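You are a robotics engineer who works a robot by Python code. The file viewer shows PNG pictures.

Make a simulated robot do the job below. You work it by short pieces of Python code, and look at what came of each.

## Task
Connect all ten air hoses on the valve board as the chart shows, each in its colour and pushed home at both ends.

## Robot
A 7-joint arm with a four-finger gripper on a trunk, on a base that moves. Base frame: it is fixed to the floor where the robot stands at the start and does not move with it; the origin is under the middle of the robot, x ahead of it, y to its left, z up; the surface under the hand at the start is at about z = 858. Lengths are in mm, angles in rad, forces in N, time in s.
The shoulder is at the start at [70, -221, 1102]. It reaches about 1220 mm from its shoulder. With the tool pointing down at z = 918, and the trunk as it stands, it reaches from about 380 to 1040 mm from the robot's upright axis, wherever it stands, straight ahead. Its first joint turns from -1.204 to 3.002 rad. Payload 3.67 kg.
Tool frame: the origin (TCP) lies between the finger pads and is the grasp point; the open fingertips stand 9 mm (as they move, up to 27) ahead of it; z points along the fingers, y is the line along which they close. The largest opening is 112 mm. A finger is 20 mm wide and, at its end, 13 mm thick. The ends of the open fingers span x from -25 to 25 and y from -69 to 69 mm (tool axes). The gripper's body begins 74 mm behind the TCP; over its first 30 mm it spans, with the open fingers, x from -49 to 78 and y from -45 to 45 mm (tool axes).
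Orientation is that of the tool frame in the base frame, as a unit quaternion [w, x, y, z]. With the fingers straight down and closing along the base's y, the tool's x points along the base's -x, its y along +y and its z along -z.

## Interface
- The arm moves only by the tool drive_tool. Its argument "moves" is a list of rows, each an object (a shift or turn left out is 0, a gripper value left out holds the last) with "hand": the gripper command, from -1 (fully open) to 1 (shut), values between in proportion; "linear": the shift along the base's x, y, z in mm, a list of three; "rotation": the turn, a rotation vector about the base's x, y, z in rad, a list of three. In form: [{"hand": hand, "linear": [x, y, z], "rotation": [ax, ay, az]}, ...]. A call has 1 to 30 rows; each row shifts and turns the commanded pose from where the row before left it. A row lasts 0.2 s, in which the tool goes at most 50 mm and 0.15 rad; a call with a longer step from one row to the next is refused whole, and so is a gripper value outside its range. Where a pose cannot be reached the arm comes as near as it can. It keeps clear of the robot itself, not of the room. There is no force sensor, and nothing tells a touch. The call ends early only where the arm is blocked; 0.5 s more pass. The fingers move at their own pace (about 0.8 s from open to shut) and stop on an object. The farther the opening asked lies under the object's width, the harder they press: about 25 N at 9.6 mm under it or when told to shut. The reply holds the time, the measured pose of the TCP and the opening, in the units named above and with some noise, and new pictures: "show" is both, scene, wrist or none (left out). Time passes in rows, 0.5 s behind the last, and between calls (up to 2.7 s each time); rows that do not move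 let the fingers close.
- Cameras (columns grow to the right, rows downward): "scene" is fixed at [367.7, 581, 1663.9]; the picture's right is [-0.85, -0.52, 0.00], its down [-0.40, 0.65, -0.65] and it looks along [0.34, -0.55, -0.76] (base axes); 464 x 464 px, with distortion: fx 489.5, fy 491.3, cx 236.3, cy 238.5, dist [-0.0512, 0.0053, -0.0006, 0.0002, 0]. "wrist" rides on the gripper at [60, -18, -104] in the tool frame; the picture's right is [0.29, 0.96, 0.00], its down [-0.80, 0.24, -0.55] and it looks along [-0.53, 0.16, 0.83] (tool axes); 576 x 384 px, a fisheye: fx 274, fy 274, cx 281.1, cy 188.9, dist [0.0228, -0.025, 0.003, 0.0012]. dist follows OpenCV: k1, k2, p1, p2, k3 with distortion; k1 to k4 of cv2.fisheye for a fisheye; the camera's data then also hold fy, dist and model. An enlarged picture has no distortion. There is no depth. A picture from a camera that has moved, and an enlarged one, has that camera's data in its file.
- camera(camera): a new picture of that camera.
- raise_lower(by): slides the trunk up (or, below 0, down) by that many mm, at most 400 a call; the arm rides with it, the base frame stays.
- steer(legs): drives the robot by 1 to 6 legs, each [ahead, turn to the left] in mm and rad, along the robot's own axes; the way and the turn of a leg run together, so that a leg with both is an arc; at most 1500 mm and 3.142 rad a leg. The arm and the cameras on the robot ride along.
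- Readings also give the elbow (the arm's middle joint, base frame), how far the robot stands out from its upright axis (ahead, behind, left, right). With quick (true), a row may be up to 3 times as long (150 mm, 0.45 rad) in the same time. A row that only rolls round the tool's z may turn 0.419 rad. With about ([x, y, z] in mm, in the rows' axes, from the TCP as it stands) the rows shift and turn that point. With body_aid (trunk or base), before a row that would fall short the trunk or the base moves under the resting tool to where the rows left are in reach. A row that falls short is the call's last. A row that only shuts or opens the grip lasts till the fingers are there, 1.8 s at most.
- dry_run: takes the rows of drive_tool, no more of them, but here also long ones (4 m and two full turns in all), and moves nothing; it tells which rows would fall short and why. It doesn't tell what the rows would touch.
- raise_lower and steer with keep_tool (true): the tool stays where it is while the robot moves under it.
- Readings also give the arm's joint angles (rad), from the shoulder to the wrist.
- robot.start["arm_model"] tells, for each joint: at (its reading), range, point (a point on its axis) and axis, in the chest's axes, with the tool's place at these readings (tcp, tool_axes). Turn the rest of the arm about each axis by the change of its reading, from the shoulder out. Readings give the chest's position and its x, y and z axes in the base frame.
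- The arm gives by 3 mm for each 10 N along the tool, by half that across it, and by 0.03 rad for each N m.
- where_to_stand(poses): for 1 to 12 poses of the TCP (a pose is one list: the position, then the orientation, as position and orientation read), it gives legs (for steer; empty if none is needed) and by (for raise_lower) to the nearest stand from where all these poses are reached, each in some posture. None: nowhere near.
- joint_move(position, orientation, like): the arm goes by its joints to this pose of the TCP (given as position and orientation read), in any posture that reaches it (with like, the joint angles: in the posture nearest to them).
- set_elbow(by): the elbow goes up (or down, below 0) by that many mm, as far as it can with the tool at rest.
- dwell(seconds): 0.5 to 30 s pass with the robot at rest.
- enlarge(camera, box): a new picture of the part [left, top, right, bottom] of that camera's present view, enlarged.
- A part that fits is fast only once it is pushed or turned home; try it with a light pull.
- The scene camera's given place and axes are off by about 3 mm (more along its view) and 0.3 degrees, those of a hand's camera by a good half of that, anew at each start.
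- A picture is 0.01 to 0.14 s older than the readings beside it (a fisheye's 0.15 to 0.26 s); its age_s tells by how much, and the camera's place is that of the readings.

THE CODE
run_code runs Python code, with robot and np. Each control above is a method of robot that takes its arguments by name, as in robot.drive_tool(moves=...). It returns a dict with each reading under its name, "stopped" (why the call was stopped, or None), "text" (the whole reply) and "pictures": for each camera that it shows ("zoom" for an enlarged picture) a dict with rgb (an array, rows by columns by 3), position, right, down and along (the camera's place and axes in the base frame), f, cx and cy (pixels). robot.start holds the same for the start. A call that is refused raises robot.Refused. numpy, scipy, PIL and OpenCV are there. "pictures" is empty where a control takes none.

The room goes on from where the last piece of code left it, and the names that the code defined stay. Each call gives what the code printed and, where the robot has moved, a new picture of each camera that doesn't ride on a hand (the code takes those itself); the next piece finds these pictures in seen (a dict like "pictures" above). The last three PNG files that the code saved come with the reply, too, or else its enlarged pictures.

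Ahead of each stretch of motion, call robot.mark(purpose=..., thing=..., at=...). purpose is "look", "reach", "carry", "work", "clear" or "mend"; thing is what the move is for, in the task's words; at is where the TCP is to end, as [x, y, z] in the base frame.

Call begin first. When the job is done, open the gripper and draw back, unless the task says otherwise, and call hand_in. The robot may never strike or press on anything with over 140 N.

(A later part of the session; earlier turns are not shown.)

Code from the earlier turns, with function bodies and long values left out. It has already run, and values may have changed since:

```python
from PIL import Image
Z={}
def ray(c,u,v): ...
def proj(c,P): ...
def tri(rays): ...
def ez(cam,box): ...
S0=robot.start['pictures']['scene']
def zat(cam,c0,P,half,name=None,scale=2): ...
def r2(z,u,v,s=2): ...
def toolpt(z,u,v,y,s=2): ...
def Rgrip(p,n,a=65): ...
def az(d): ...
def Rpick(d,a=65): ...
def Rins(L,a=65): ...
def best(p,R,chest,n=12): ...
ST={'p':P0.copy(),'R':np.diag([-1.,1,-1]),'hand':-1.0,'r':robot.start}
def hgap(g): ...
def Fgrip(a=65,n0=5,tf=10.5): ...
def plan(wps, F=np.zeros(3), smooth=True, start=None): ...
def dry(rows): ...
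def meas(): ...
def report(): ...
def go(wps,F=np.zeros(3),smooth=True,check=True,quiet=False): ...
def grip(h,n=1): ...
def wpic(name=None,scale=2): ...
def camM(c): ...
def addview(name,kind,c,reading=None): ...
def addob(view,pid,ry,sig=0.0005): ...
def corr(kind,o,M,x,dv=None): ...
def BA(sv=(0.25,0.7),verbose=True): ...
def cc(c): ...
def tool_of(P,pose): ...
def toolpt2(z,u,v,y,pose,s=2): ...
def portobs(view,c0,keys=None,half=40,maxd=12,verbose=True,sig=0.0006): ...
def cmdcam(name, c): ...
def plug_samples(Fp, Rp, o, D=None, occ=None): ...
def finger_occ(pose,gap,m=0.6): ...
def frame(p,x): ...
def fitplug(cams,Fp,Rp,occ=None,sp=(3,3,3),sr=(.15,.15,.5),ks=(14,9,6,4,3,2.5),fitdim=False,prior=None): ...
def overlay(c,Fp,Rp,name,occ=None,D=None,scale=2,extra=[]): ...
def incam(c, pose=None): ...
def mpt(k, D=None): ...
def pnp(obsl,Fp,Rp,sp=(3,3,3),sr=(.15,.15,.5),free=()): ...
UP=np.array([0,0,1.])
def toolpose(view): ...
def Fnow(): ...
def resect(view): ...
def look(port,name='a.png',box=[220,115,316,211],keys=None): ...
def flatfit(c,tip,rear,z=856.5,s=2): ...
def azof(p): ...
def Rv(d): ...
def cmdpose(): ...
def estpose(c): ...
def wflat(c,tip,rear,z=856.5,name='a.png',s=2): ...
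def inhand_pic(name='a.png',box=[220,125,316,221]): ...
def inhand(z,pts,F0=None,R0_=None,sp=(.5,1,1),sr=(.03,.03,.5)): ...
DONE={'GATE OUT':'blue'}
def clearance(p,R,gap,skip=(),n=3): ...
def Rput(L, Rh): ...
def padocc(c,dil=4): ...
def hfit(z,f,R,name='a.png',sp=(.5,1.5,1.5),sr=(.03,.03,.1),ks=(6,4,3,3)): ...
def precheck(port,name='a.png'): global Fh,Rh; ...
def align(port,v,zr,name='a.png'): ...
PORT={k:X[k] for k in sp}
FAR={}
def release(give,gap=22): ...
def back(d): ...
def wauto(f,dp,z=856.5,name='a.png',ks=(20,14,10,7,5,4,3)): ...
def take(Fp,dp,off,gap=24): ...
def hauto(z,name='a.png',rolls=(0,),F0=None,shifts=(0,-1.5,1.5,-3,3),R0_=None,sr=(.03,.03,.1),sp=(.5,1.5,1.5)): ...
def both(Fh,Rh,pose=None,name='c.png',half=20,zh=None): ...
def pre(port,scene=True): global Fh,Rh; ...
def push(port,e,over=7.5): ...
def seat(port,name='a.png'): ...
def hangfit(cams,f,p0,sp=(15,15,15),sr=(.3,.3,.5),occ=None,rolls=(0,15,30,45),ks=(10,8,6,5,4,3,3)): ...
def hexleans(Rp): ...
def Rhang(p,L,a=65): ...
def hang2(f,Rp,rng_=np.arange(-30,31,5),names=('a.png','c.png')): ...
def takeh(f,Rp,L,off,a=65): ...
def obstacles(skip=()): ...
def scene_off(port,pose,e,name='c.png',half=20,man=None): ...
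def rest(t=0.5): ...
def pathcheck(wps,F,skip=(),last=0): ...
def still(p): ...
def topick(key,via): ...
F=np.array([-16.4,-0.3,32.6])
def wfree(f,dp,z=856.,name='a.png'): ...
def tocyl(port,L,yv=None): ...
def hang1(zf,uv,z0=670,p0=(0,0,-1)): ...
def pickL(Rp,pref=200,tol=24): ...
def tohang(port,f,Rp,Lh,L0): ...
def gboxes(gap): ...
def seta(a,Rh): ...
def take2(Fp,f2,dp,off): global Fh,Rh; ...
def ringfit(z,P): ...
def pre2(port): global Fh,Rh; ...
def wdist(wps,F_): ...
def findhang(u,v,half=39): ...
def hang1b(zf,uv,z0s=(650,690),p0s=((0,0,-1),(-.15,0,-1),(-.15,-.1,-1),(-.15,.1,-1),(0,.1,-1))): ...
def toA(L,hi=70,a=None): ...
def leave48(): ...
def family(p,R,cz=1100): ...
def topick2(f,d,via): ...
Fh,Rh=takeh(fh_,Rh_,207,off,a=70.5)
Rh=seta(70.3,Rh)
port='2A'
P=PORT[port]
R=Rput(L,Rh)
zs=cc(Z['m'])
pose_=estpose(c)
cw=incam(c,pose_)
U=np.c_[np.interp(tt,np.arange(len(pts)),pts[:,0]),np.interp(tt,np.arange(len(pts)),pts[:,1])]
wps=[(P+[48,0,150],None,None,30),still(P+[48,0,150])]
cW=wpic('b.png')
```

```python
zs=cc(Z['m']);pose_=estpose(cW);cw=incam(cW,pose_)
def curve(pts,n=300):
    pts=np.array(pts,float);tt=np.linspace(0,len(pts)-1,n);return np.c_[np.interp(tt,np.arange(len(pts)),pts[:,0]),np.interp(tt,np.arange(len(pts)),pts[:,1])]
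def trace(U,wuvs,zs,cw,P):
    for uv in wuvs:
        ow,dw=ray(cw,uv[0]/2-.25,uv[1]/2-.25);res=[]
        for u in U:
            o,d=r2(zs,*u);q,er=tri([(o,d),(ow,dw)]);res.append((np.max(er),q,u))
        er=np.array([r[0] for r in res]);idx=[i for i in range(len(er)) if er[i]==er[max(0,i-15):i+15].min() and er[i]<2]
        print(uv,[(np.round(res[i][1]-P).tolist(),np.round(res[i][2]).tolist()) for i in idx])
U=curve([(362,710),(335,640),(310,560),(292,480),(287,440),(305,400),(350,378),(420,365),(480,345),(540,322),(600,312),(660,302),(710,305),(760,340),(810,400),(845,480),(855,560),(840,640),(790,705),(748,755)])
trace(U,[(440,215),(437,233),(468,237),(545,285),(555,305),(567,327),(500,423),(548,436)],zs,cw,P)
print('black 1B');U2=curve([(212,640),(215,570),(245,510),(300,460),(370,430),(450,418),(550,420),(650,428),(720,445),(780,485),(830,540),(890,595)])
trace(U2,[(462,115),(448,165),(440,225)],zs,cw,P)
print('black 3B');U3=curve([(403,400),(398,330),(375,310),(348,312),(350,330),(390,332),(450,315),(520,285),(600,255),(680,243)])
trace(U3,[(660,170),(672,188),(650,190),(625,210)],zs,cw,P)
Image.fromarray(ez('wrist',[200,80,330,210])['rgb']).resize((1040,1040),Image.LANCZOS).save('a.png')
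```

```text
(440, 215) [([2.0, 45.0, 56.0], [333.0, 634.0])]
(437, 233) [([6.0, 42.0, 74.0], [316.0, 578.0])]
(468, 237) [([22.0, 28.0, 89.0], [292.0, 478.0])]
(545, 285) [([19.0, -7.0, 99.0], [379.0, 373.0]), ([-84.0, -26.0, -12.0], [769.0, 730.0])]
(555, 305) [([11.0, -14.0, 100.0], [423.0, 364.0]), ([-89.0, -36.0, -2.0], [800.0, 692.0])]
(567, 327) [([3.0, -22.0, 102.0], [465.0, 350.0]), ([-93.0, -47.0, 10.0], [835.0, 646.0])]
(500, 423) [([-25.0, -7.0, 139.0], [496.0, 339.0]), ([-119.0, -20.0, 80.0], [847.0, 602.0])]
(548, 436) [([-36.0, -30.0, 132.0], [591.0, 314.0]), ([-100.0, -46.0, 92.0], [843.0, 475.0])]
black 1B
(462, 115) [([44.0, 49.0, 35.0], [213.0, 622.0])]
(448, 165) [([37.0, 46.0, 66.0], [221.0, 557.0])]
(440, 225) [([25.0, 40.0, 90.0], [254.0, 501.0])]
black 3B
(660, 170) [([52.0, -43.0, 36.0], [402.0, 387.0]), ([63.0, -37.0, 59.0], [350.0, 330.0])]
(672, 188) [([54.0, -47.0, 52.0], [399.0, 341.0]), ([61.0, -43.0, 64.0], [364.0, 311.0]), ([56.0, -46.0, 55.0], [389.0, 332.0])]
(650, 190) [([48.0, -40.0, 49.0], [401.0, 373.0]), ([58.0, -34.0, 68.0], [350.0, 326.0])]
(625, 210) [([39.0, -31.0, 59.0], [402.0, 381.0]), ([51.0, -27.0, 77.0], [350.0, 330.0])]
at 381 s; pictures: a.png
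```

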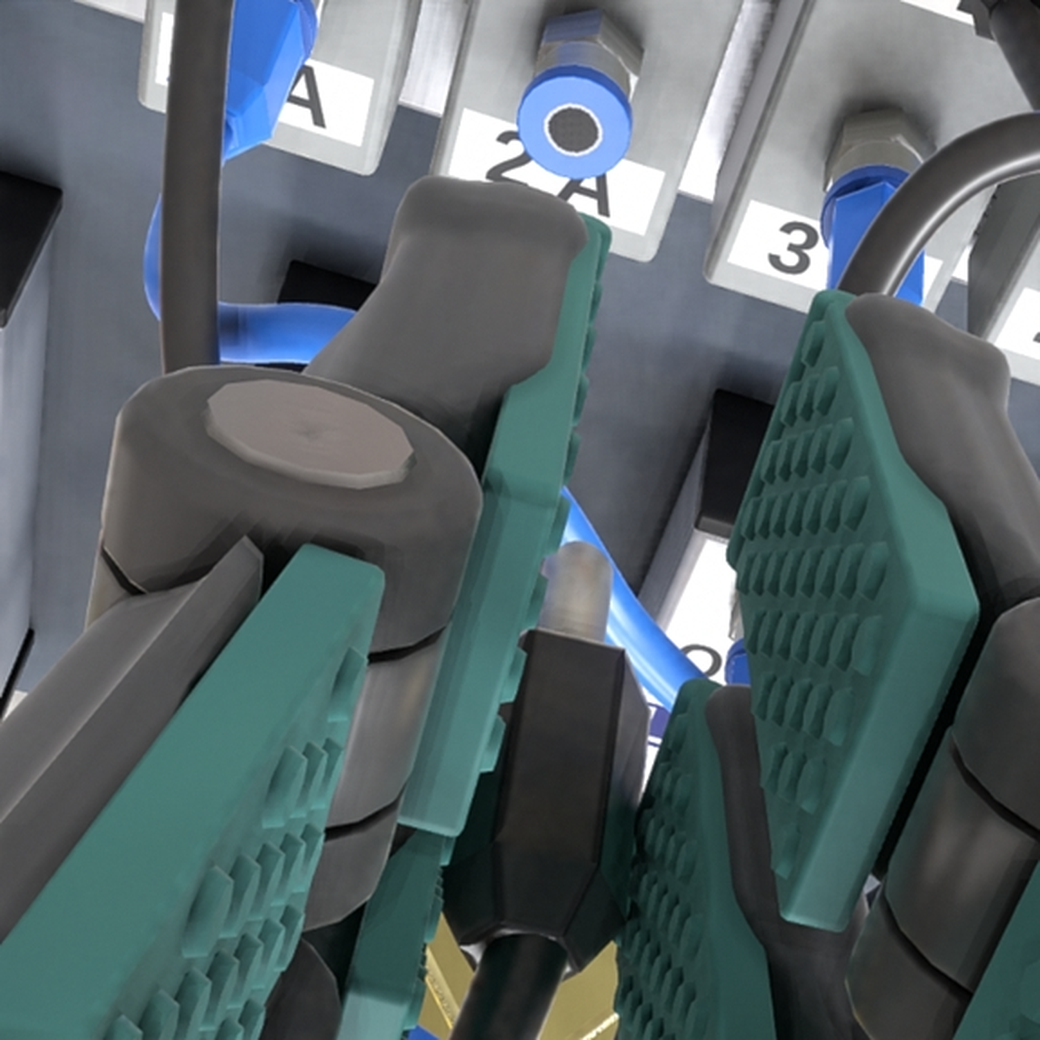

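```python
wps=[(P+[58,6,118],None,None,30),(P+[58,6,56],None,None,25),(P+[44,4,42],None,None,20),(P+[10,1,32],None,None,18),(P+UP*23,None,None,12),still(P+UP*23)];pathcheck(wps,Fh,[port])
robot.mark(purpose='carry',thing='black hose to 2A',at=(P-R@Fh).tolist())
go(wps,Fh);e,ej,pose=pre2(port)
Z['m']=zat('scene',S0,PORT['2A']+UP*50+[-10,0,0],55,'b.png')
```

```text
14 rows; [('2B', (17.1, 'tip', 12)), ('3B plug', (18.4, 'tip', 10)), ('1B plug', (18.6, 'tip', 10)), ('3A plug', (20.1, 'tip', 12)), ('1A plug', (21.3, 'tip', 14))] ; every row is in reach
14 rows
t 383.5 pos [807.7 198.3 970.5] err [ 2.73 -2.53  0.22] rot err mrad [4.97 2.08 1.24] gap 15.2 q [ 1.75 -0.02  1.4   0.96 -1.05 -1.75 -2.22] chest [-0.1, -0.7, 1098.0] stop None
V46 ['P', '2B', 'CLAMP OUT', 'AIR']
edge Fh [-15.33  -0.5   34.56] a 70.5 side -0.4 44 34 [0.39 0.12 0.39]
edge Fh [-15.59  -0.43  35.06] a 70.3 side -0.4 44 33 [0.38 0.12 0.38]
wrist depth vs prior 1.1
ring [-0.42  0.4 ] 18 [ 0.14 -0.23]
tip-port [ 2.93 -3.53  7.3 ]
off cmd [ 3.43 -3.62 -0.73] axis [-0.    0.01 -1.  ]
scene shift px [8. 6.] score 11.2 vs 4.8 n 63 ring [2.36 1.69] 61 joint e [ 2.54 -3.61  6.89] scene resid [ 0.02  0.03 -0.  ]
at 384 s; pictures: scene, a.png, c.png, b.png
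```

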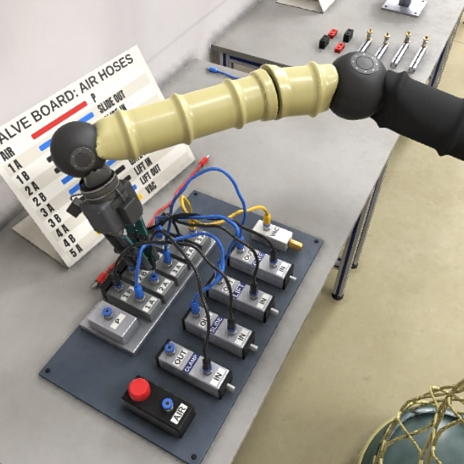

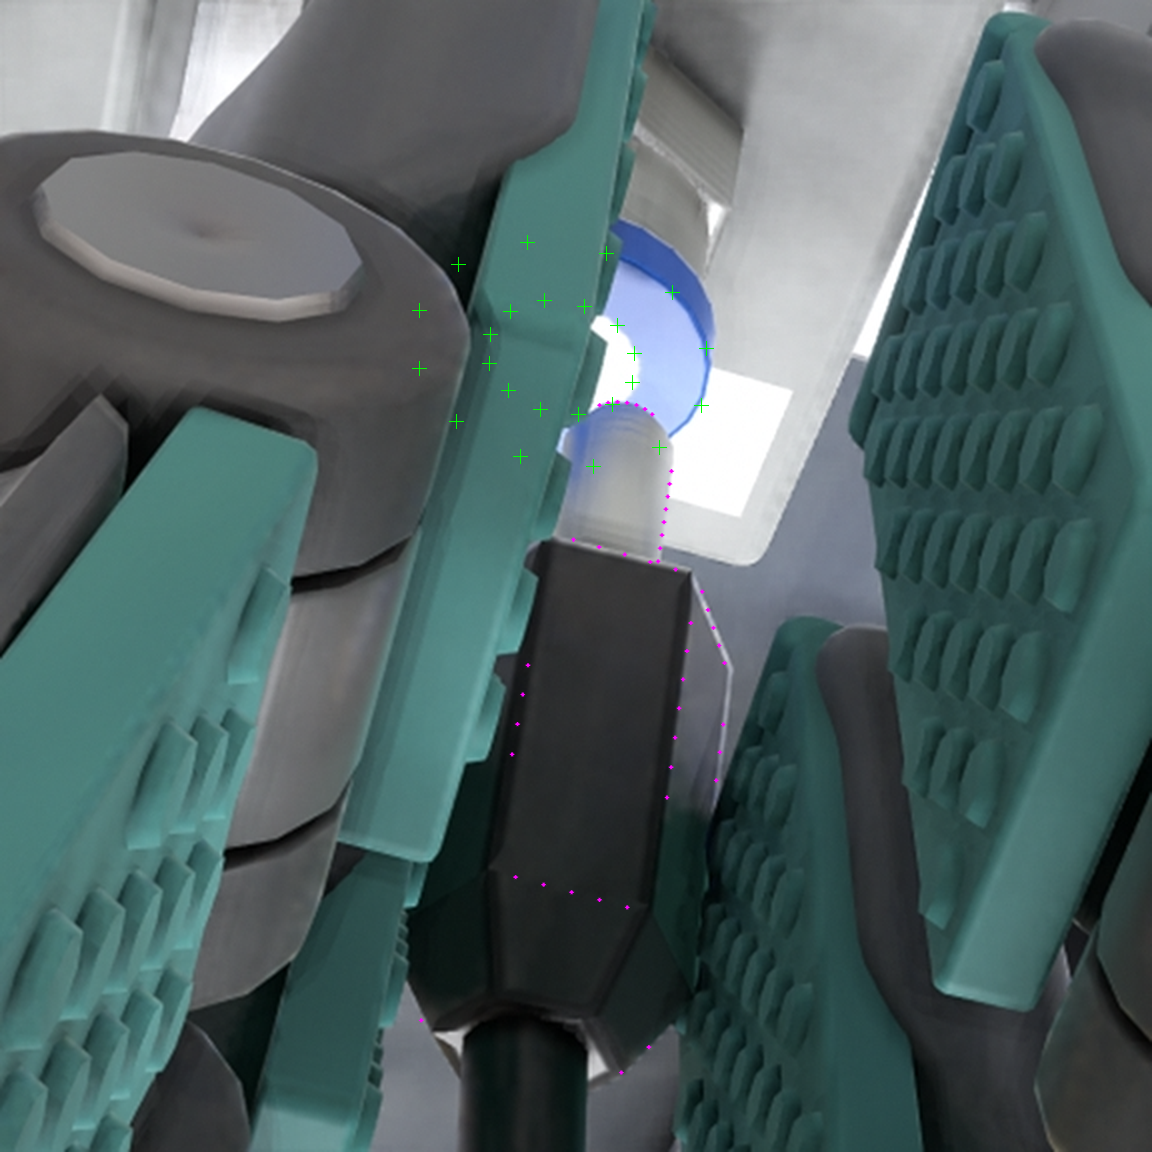

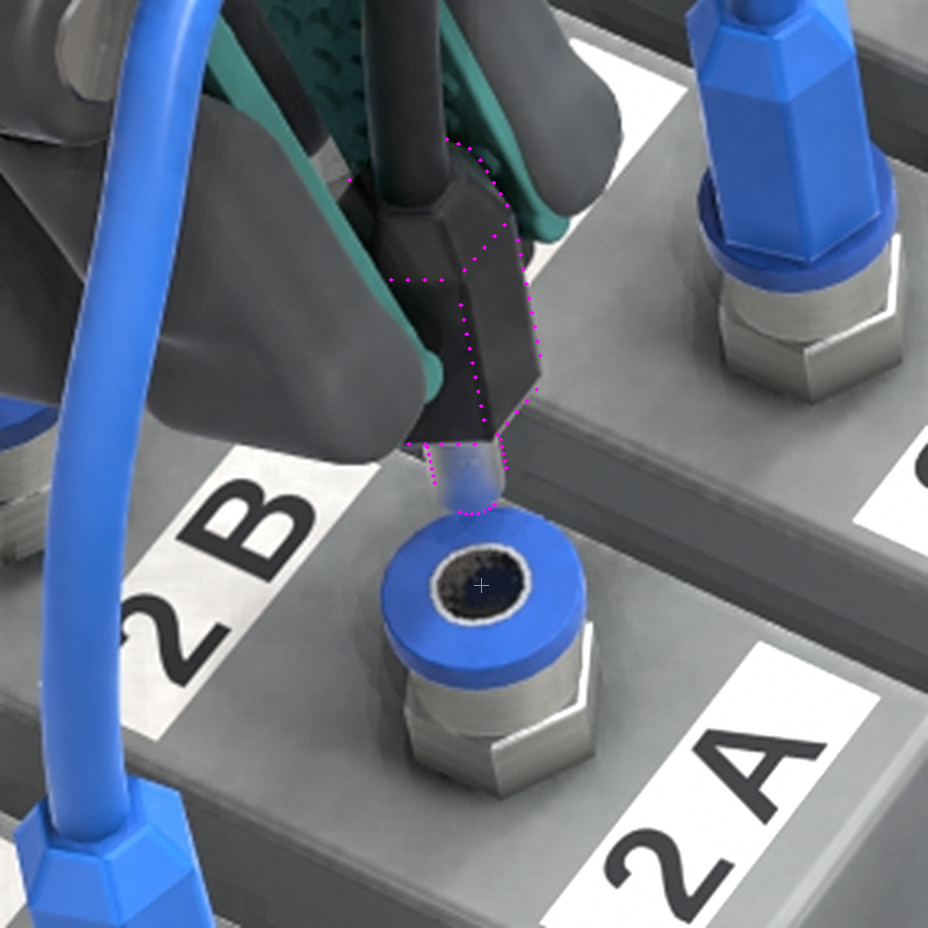

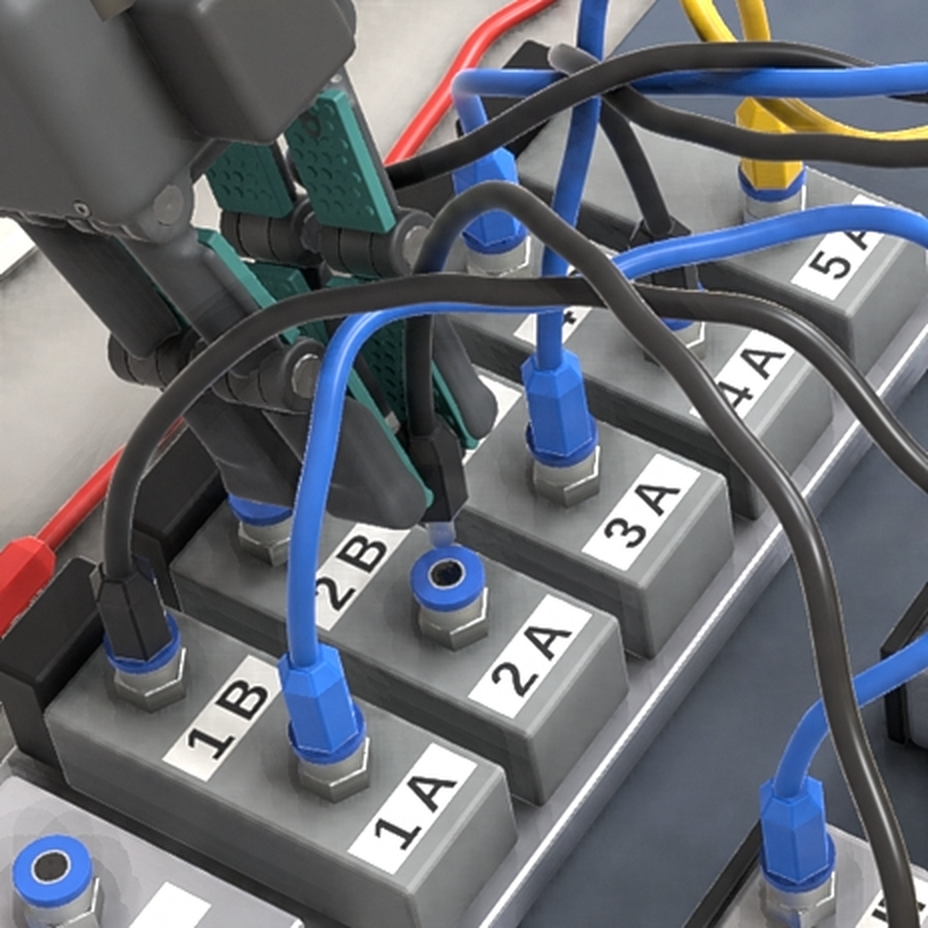

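```python
Fh=Fh+pose[1].T@(ej-e); push(port,ej); give=seat(port)
Z['m']=zat('scene',S0,PORT['2A']+UP*30+[10,0,0],35,'b.png')
```

```text
11 rows
t 385.8 pos [805.5 201.5 949.3] err [ 3.07 -2.94  8.13] rot err mrad [6.81 6.42 0.93] gap 15.2 q [ 1.72 -0.03  1.41  0.97 -1.07 -1.73 -2.21] chest [0.0, 0.3, 1100.6] stop None
edge Fh [-15.71  -0.41  35.45] a 69.9 side -1.0 49 37 [0.35 0.12 0.36]
give [ 3.56 -3.7   6.75] port in tool [-15.51  -0.58  35.22] gap by ray 0.10 Fh [-15.57  -0.43  35.1 ] true [-15.53  -0.44  35.12]
at 386 s; pictures: scene, a.png, b.png
```

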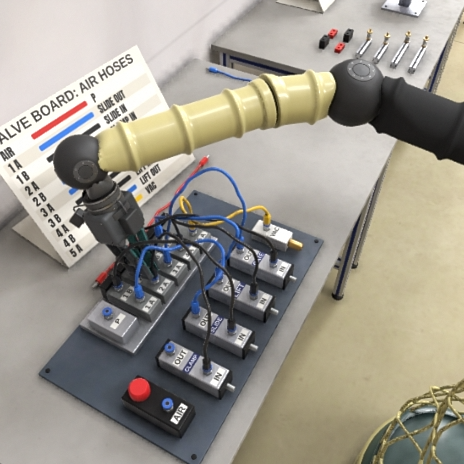

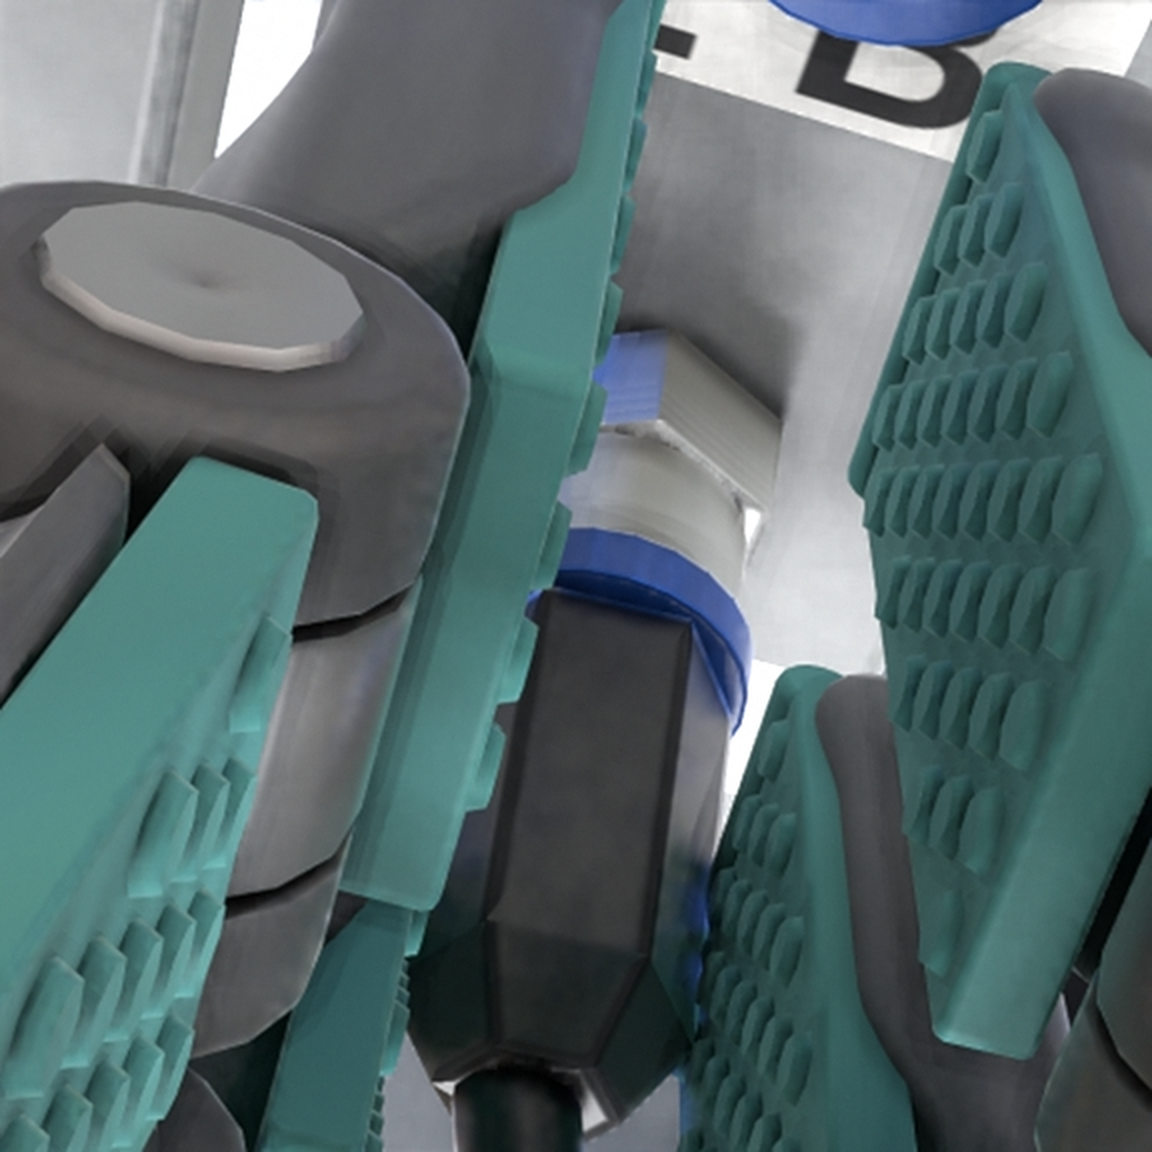

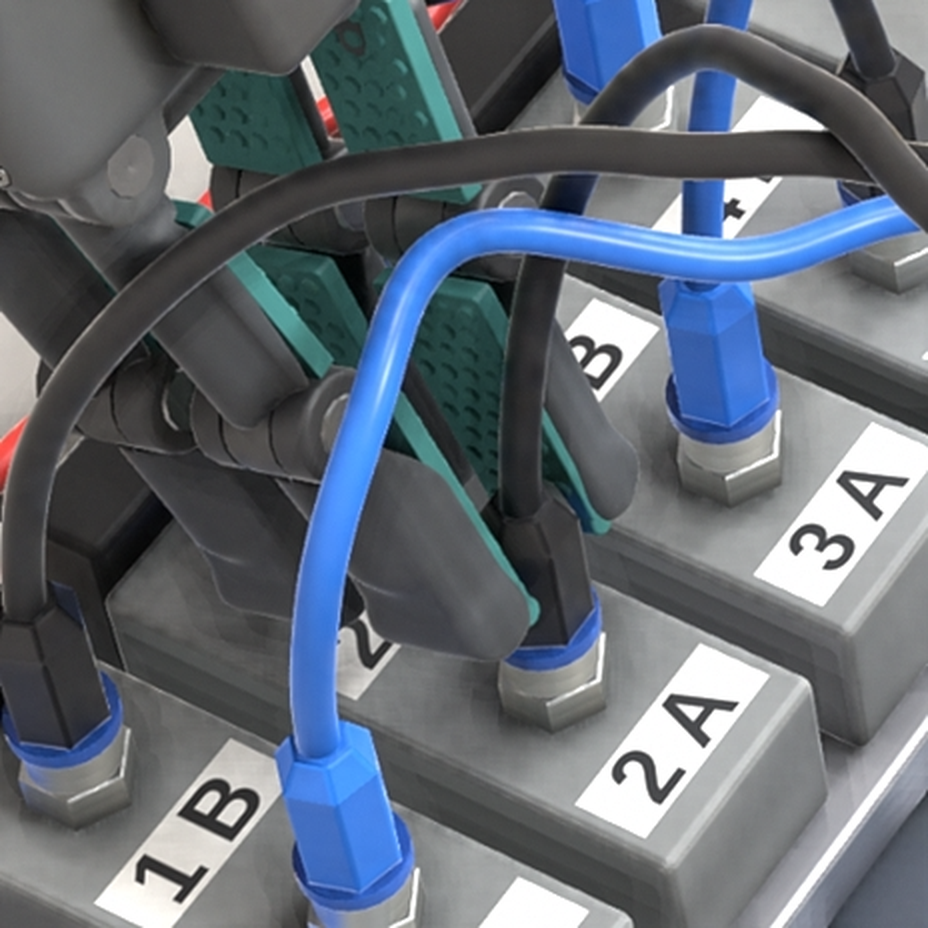

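```python
DONE['2A']='black';Fsave=Fh.copy();Fh=F.copy();key='blue550';f,dp=FAR[key];f=np.r_[f[:2],856];P=PORT['2A']
def lv2(): return [(Fnow()+[3,0,24],None,None,14),(P+[30,3,62],Rins(3,73),None,25),(P+[72,2,135],Rins(0,82),hgap(24)),([880,20,1070],Rins(0,97)),([935,-310,1020],Rins(0,120))]
for dd in (-2,-3,-4):
    wps=topick2(f,dp+dd,lv2());print(dd,end=' ');pathcheck(wps+[(f,None,None,7)],F,['2A'])
Fh=Fsave
```

```text
-2 39 rows; [('2B', (1.2, 'tip', 1)), ('1B plug', (8.0, 'knuckle', 1)), ('3B plug', (13.9, 'knuckle', 1)), ('1A', (14.3, 'tip', 1)), ('1A plug', (14.9, 'tip', 2)), ('3A', (20.6, 'tip', 1))] ; every row is in reach
-3 39 rows; [('2B', (1.2, 'tip', 1)), ('1B plug', (8.0, 'knuckle', 1)), ('3B plug', (13.9, 'knuckle', 1)), ('1A', (14.3, 'tip', 1)), ('1A plug', (14.9, 'tip', 2)), ('3A', (20.6, 'tip', 1))] ; every row is in reach
-4 39 rows; [('2B', (1.2, 'tip', 1)), ('1B plug', (8.0, 'knuckle', 1)), ('3B plug', (13.9, 'knuckle', 1)), ('1A', (14.3, 'tip', 1)), ('1A plug', (14.9, 'tip', 2)), ('3A', (20.6, 'tip', 1))] ; every row is in reach
at 386 s; pictures: scene
```

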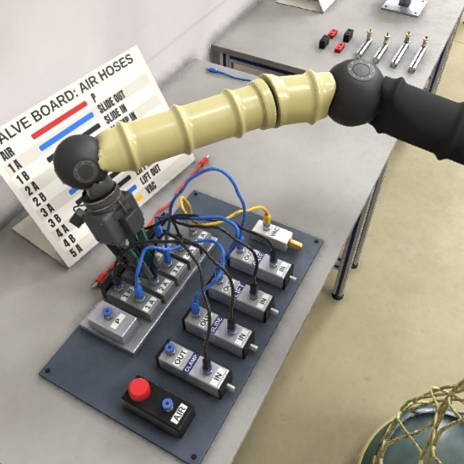

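```python
robot.mark(purpose='clear',thing='black hose at 2A',at=(ST['p']+[30,0,62]).tolist())
release(7.5,21.5);Fh=F.copy();wps=topick2(f,dp-3,lv2())
robot.mark(purpose='reach',thing='blue hose for CLAMP OUT - 2B',at=(f-Rpick(dp)@F).tolist())
go(wps,F);Fp,dp,off,f2=wfree(f,dp)
Z['m']=zat('scene',S0,PORT['2A']+UP*50+[-30,20,0],75,'c.png')
```

```text
t 387.0 pos [805.8 203.  949.2] err [ 3.37 -1.44  2.03] rot err mrad [ 2.72  0.04 -0.38] gap 21.6 q [ 1.73 -0.02  1.4   0.98 -1.07 -1.72 -2.21] chest [0.8, -0.3, 1099.6] stop None
35 rows
t 396.1 pos [1125.3 -548.8  901.3] err [ 2.45 -2.46  1.66] rot err mrad [3.18 2.88 0.98] gap 23.1 q [ 1.59  0.81  1.28  0.95 -1.78 -0.24 -2.73] chest [0.7, -0.7, 1093.7] stop None
F [1148.2  -547.36  855.92] vs [-2.25 -1.77 -0.08] az 3.332923693124425 96 85 in tool [-29.91   0.05  40.84] pose off [ 1.05 -1.62  0.68]
free depth [1149.33 -547.41  854.46] 72
at 396 s; pictures: scene, b.png, a.png, c.png
```

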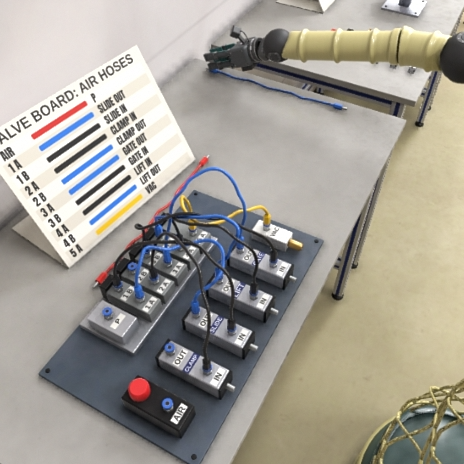

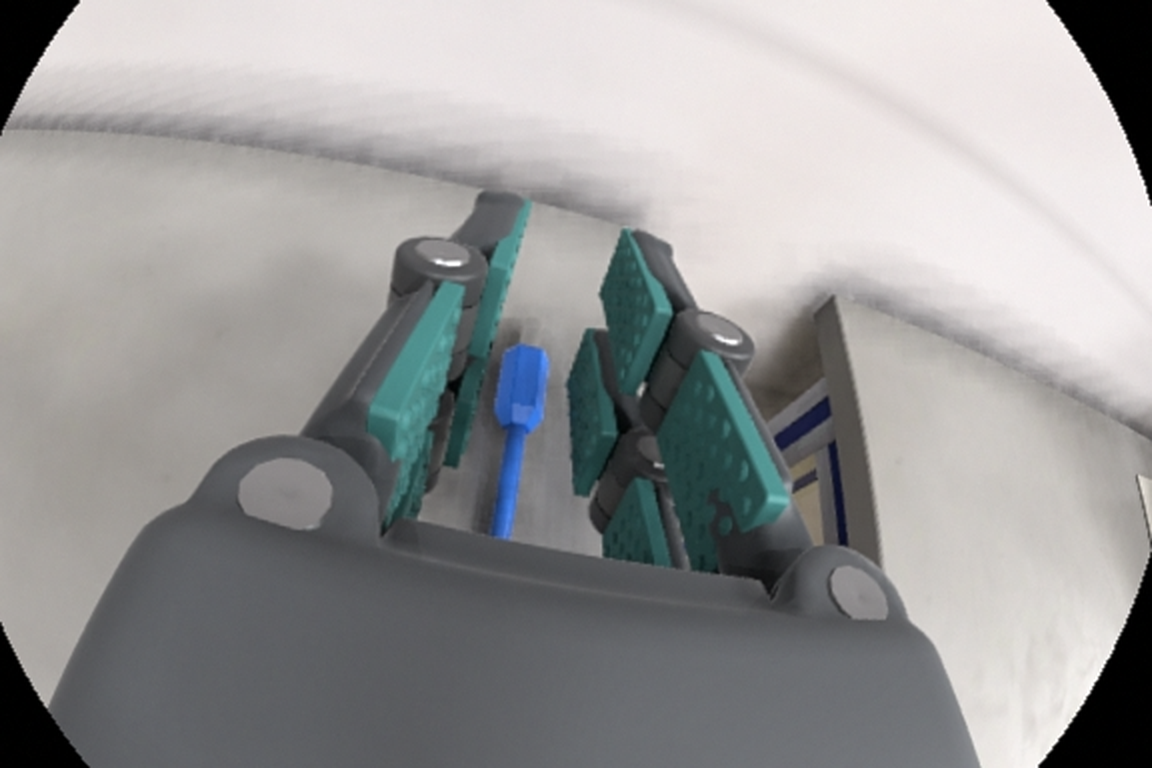

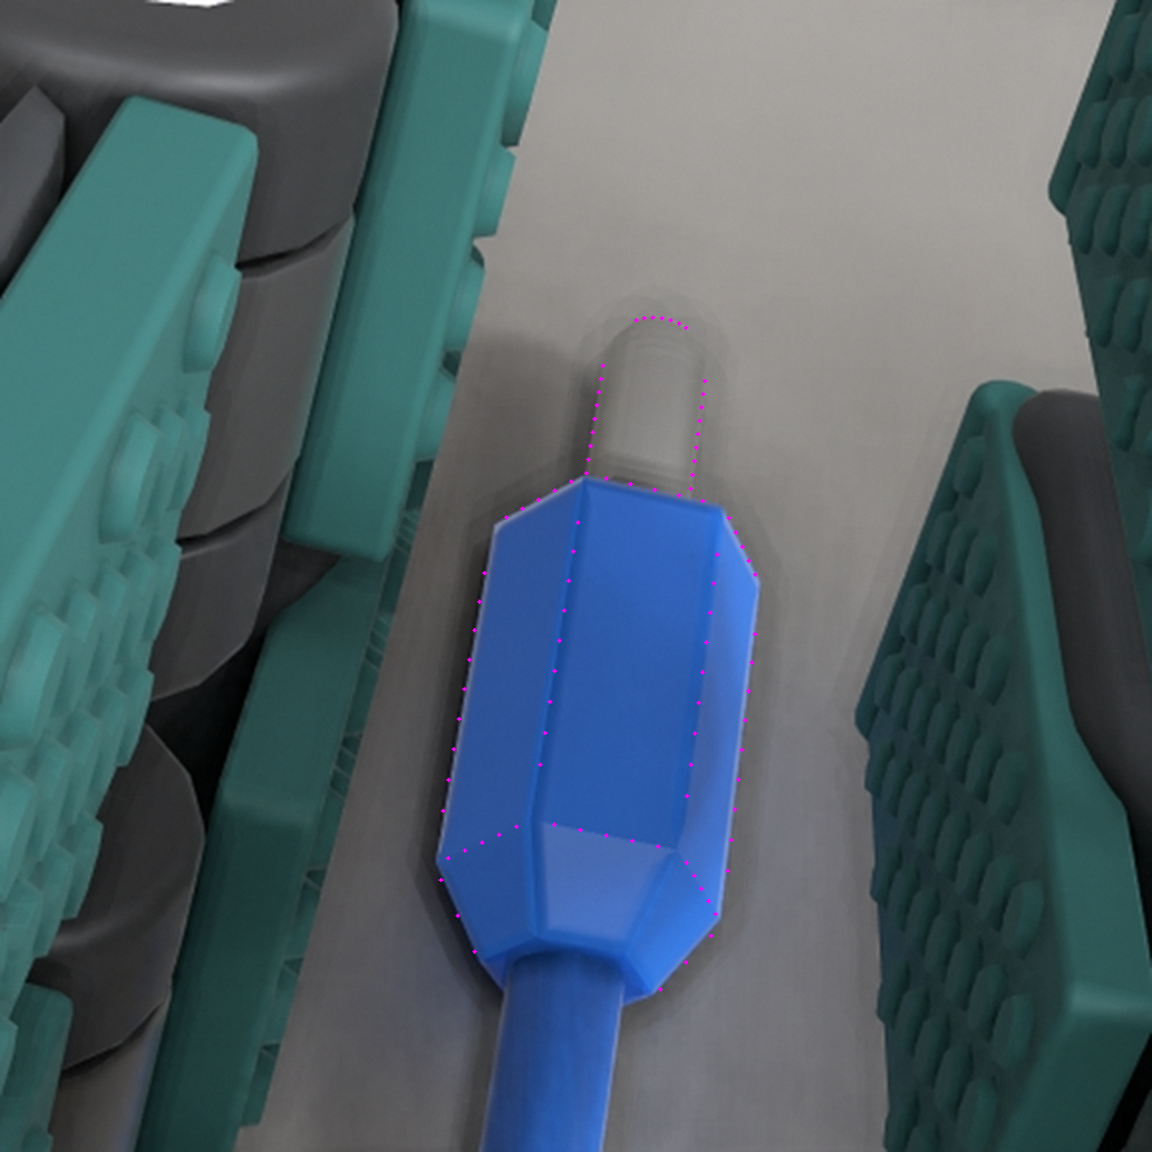

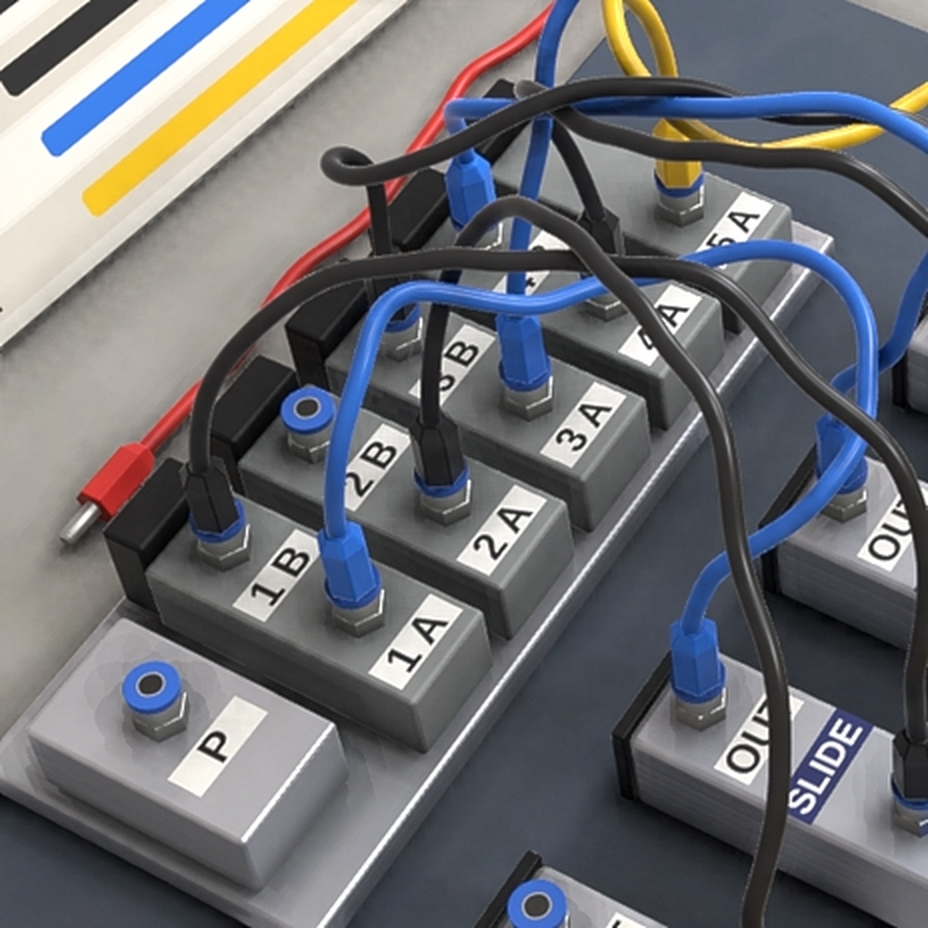

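```python
take2(Fp+[0,-.3,0],f2+[0,-.3,0],1.5,off)
port='CLAMP OUT';P=PORT[port];f=Fnow();L0=24;R=Rput(L0,Rh);print(clearance(P-R@Fh,R,23,[port]))
wps=[(f+[-8,5,50],Rpick(-4,59),None,30),([f[0]-150,f[1]+60,1100],Rins(-14,100)),([790,-330,1185],Rins(-6,72)),([590,-110,1175],Rput(6,Rh)),([528,200,1150],Rput(10,Rh)),([535,345,1085],Rput(12,Rh)),([625,345,1010],Rput(18,Rh)),(P+[-3,10,52],R,None,35),(P+UP*23,None,None,15),still(P+UP*23)]
pathcheck(wps+[(P-UP*8,None,None,10)],Fh,[port])
```

```text
5 rows
t 397.2 pos [1128.4 -549.   884. ] err [ 3.4  -2.05  0.7 ] rot err mrad [ 3.81  1.21 -2.41] gap 23.1 q [ 1.57  0.8   1.27  0.94 -1.77 -0.22 -2.73] chest [0.6, -0.5, 1093.8] stop None
t 397.8 pos [1128.  -549.5  883.7] err [ 3.   -2.55  0.4 ] rot err mrad [2.9  0.12 6.51] gap 15.0 q [ 1.57  0.8   1.27  0.93 -1.72 -0.21 -2.78] chest [0.5, -0.6, 1093.8] stop None
edge Fh [-15.56  -0.32  32.96] a 65.9 side -0.9 73 58 [0.05 0.3  0.25]
[-15.84  -0.26  33.47]
[(('knuckle', 'red knob'), 28.5), (('tip', 'red knob'), 32.1), (('prox', 'red knob'), 38.9)]
52 rows; [('red knob', (28.8, 'knuckle', 52))] ; every row is in reach
at 398 s; pictures: scene, 1153_zoom.png
```

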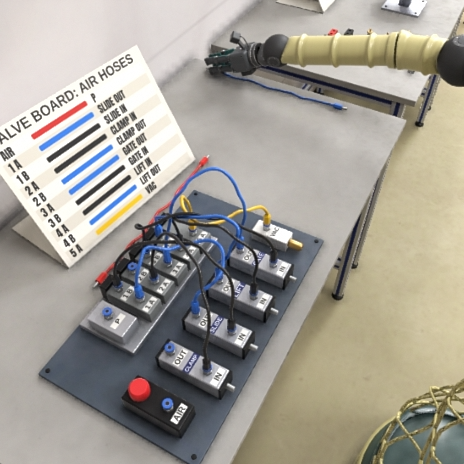

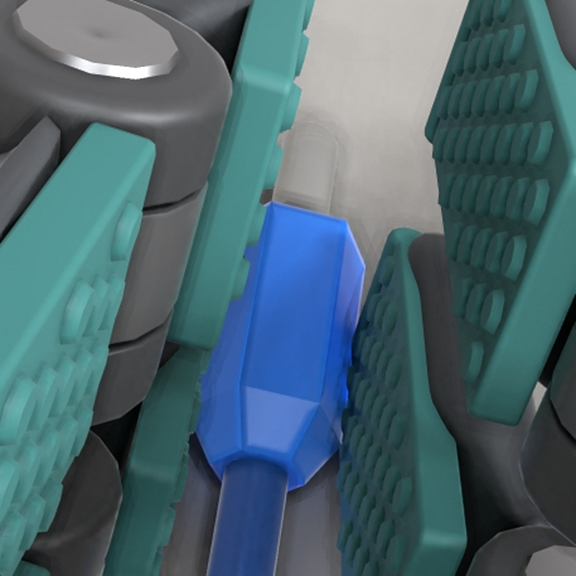

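```python
robot.mark(purpose='carry',thing='blue hose to CLAMP OUT',at=(P-R@Fh).tolist())
go(wps,Fh);e,ej,pose=pre2(port)
```

```text
48 rows
t 409.5 pos [697.6 307.7 959. ] err [ 1.7  -3.41  0.14] rot err mrad [ 0.9   5.19 -0.21] gap 15.0 q [ 1.95 -0.27  1.04  0.99 -0.63 -1.65 -2.52] chest [0.8, -0.4, 1102.7] stop None
V48 ['2B', 'AIR']
edge Fh [-15.46  -0.15  33.32] a 64.2 side -0.3 73 61 [0.04 0.26 0.21]
edge Fh [-15.49  -0.15  33.38] a 64.1 side -0.4 73 63 [0.05 0.27 0.2 ]
wrist depth vs prior -0.2
ring [-1.02  1.43] 25 [ 0.16 -0.05]
tip-port [ 2.34 -1.97  7.1 ]
off cmd [ 2.2  -2.26 -1.07] axis [-0.01  0.01 -1.  ]
scene shift px [ 10. -19.] score 11.5 vs 5.3 n 58 ring [ 0.62 -0.49] 65 joint e [ 2.3  -2.28  7.14] scene resid [-0.14  1.07 -0.47]
at 409 s; pictures: scene, a.png, c.png
```

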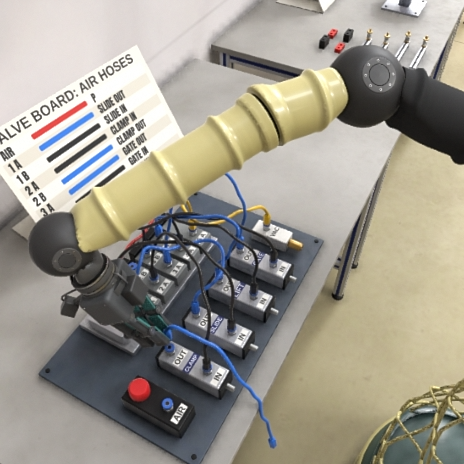

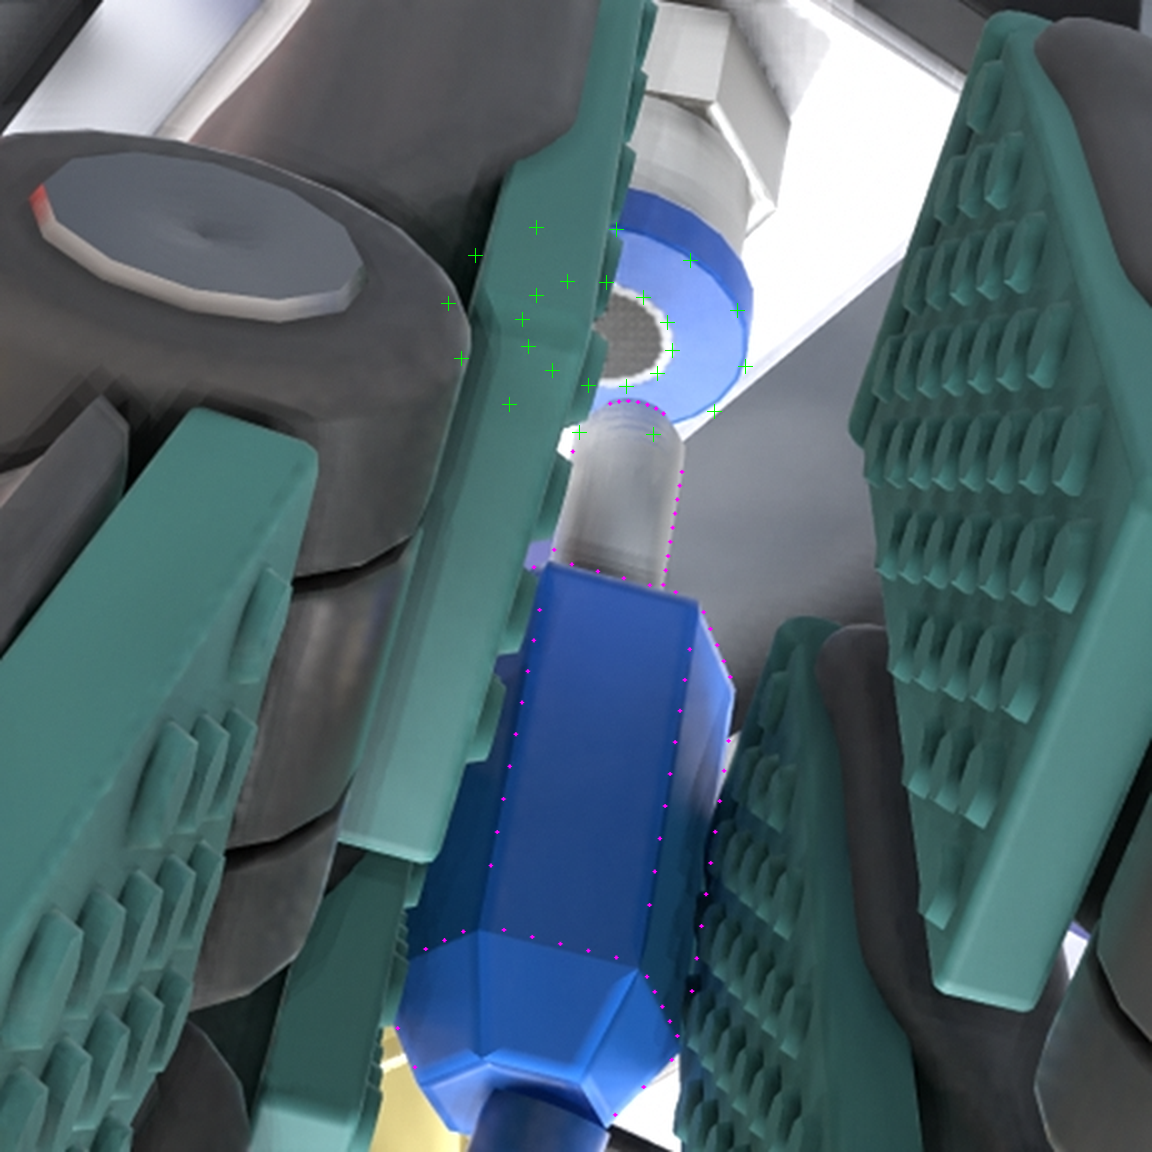

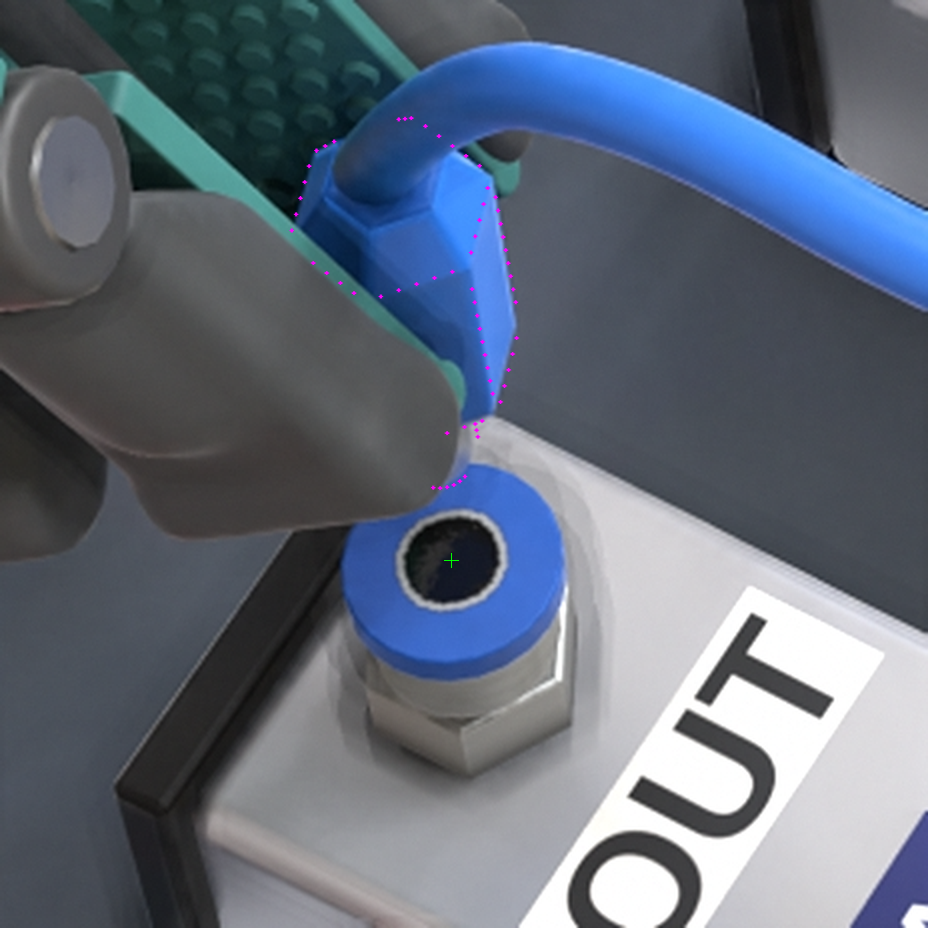

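```python
ej=ej+[.2,0,.1]
Fh=Fh+pose[1].T@(ej-e); push(port,ej); give=seat(port)
findhang(272,430,33)
```

```text
11 rows
t 411.7 pos [695.9 311.7 936.2] err [ 2.5  -1.68  6.79] rot err mrad [ 1.19 13.23 -0.99] gap 15.0 q [ 1.92 -0.28  1.04  0.99 -0.65 -1.64 -2.51] chest [-0.7, -0.5, 1102.9] stop None
edge Fh [-15.23  -0.27  32.43] a 65.2 side -0.4 64 48 [0.06 0.33 0.27]
give [ 2.3  -2.79  5.79] port in tool [-15.38  -0.37  32.9 ] gap by ray 0.12 Fh [-15.58   0.21  33.35] true [-15.42  -0.23  32.78]
at 413 s; pictures: scene, a.png, c.png
```

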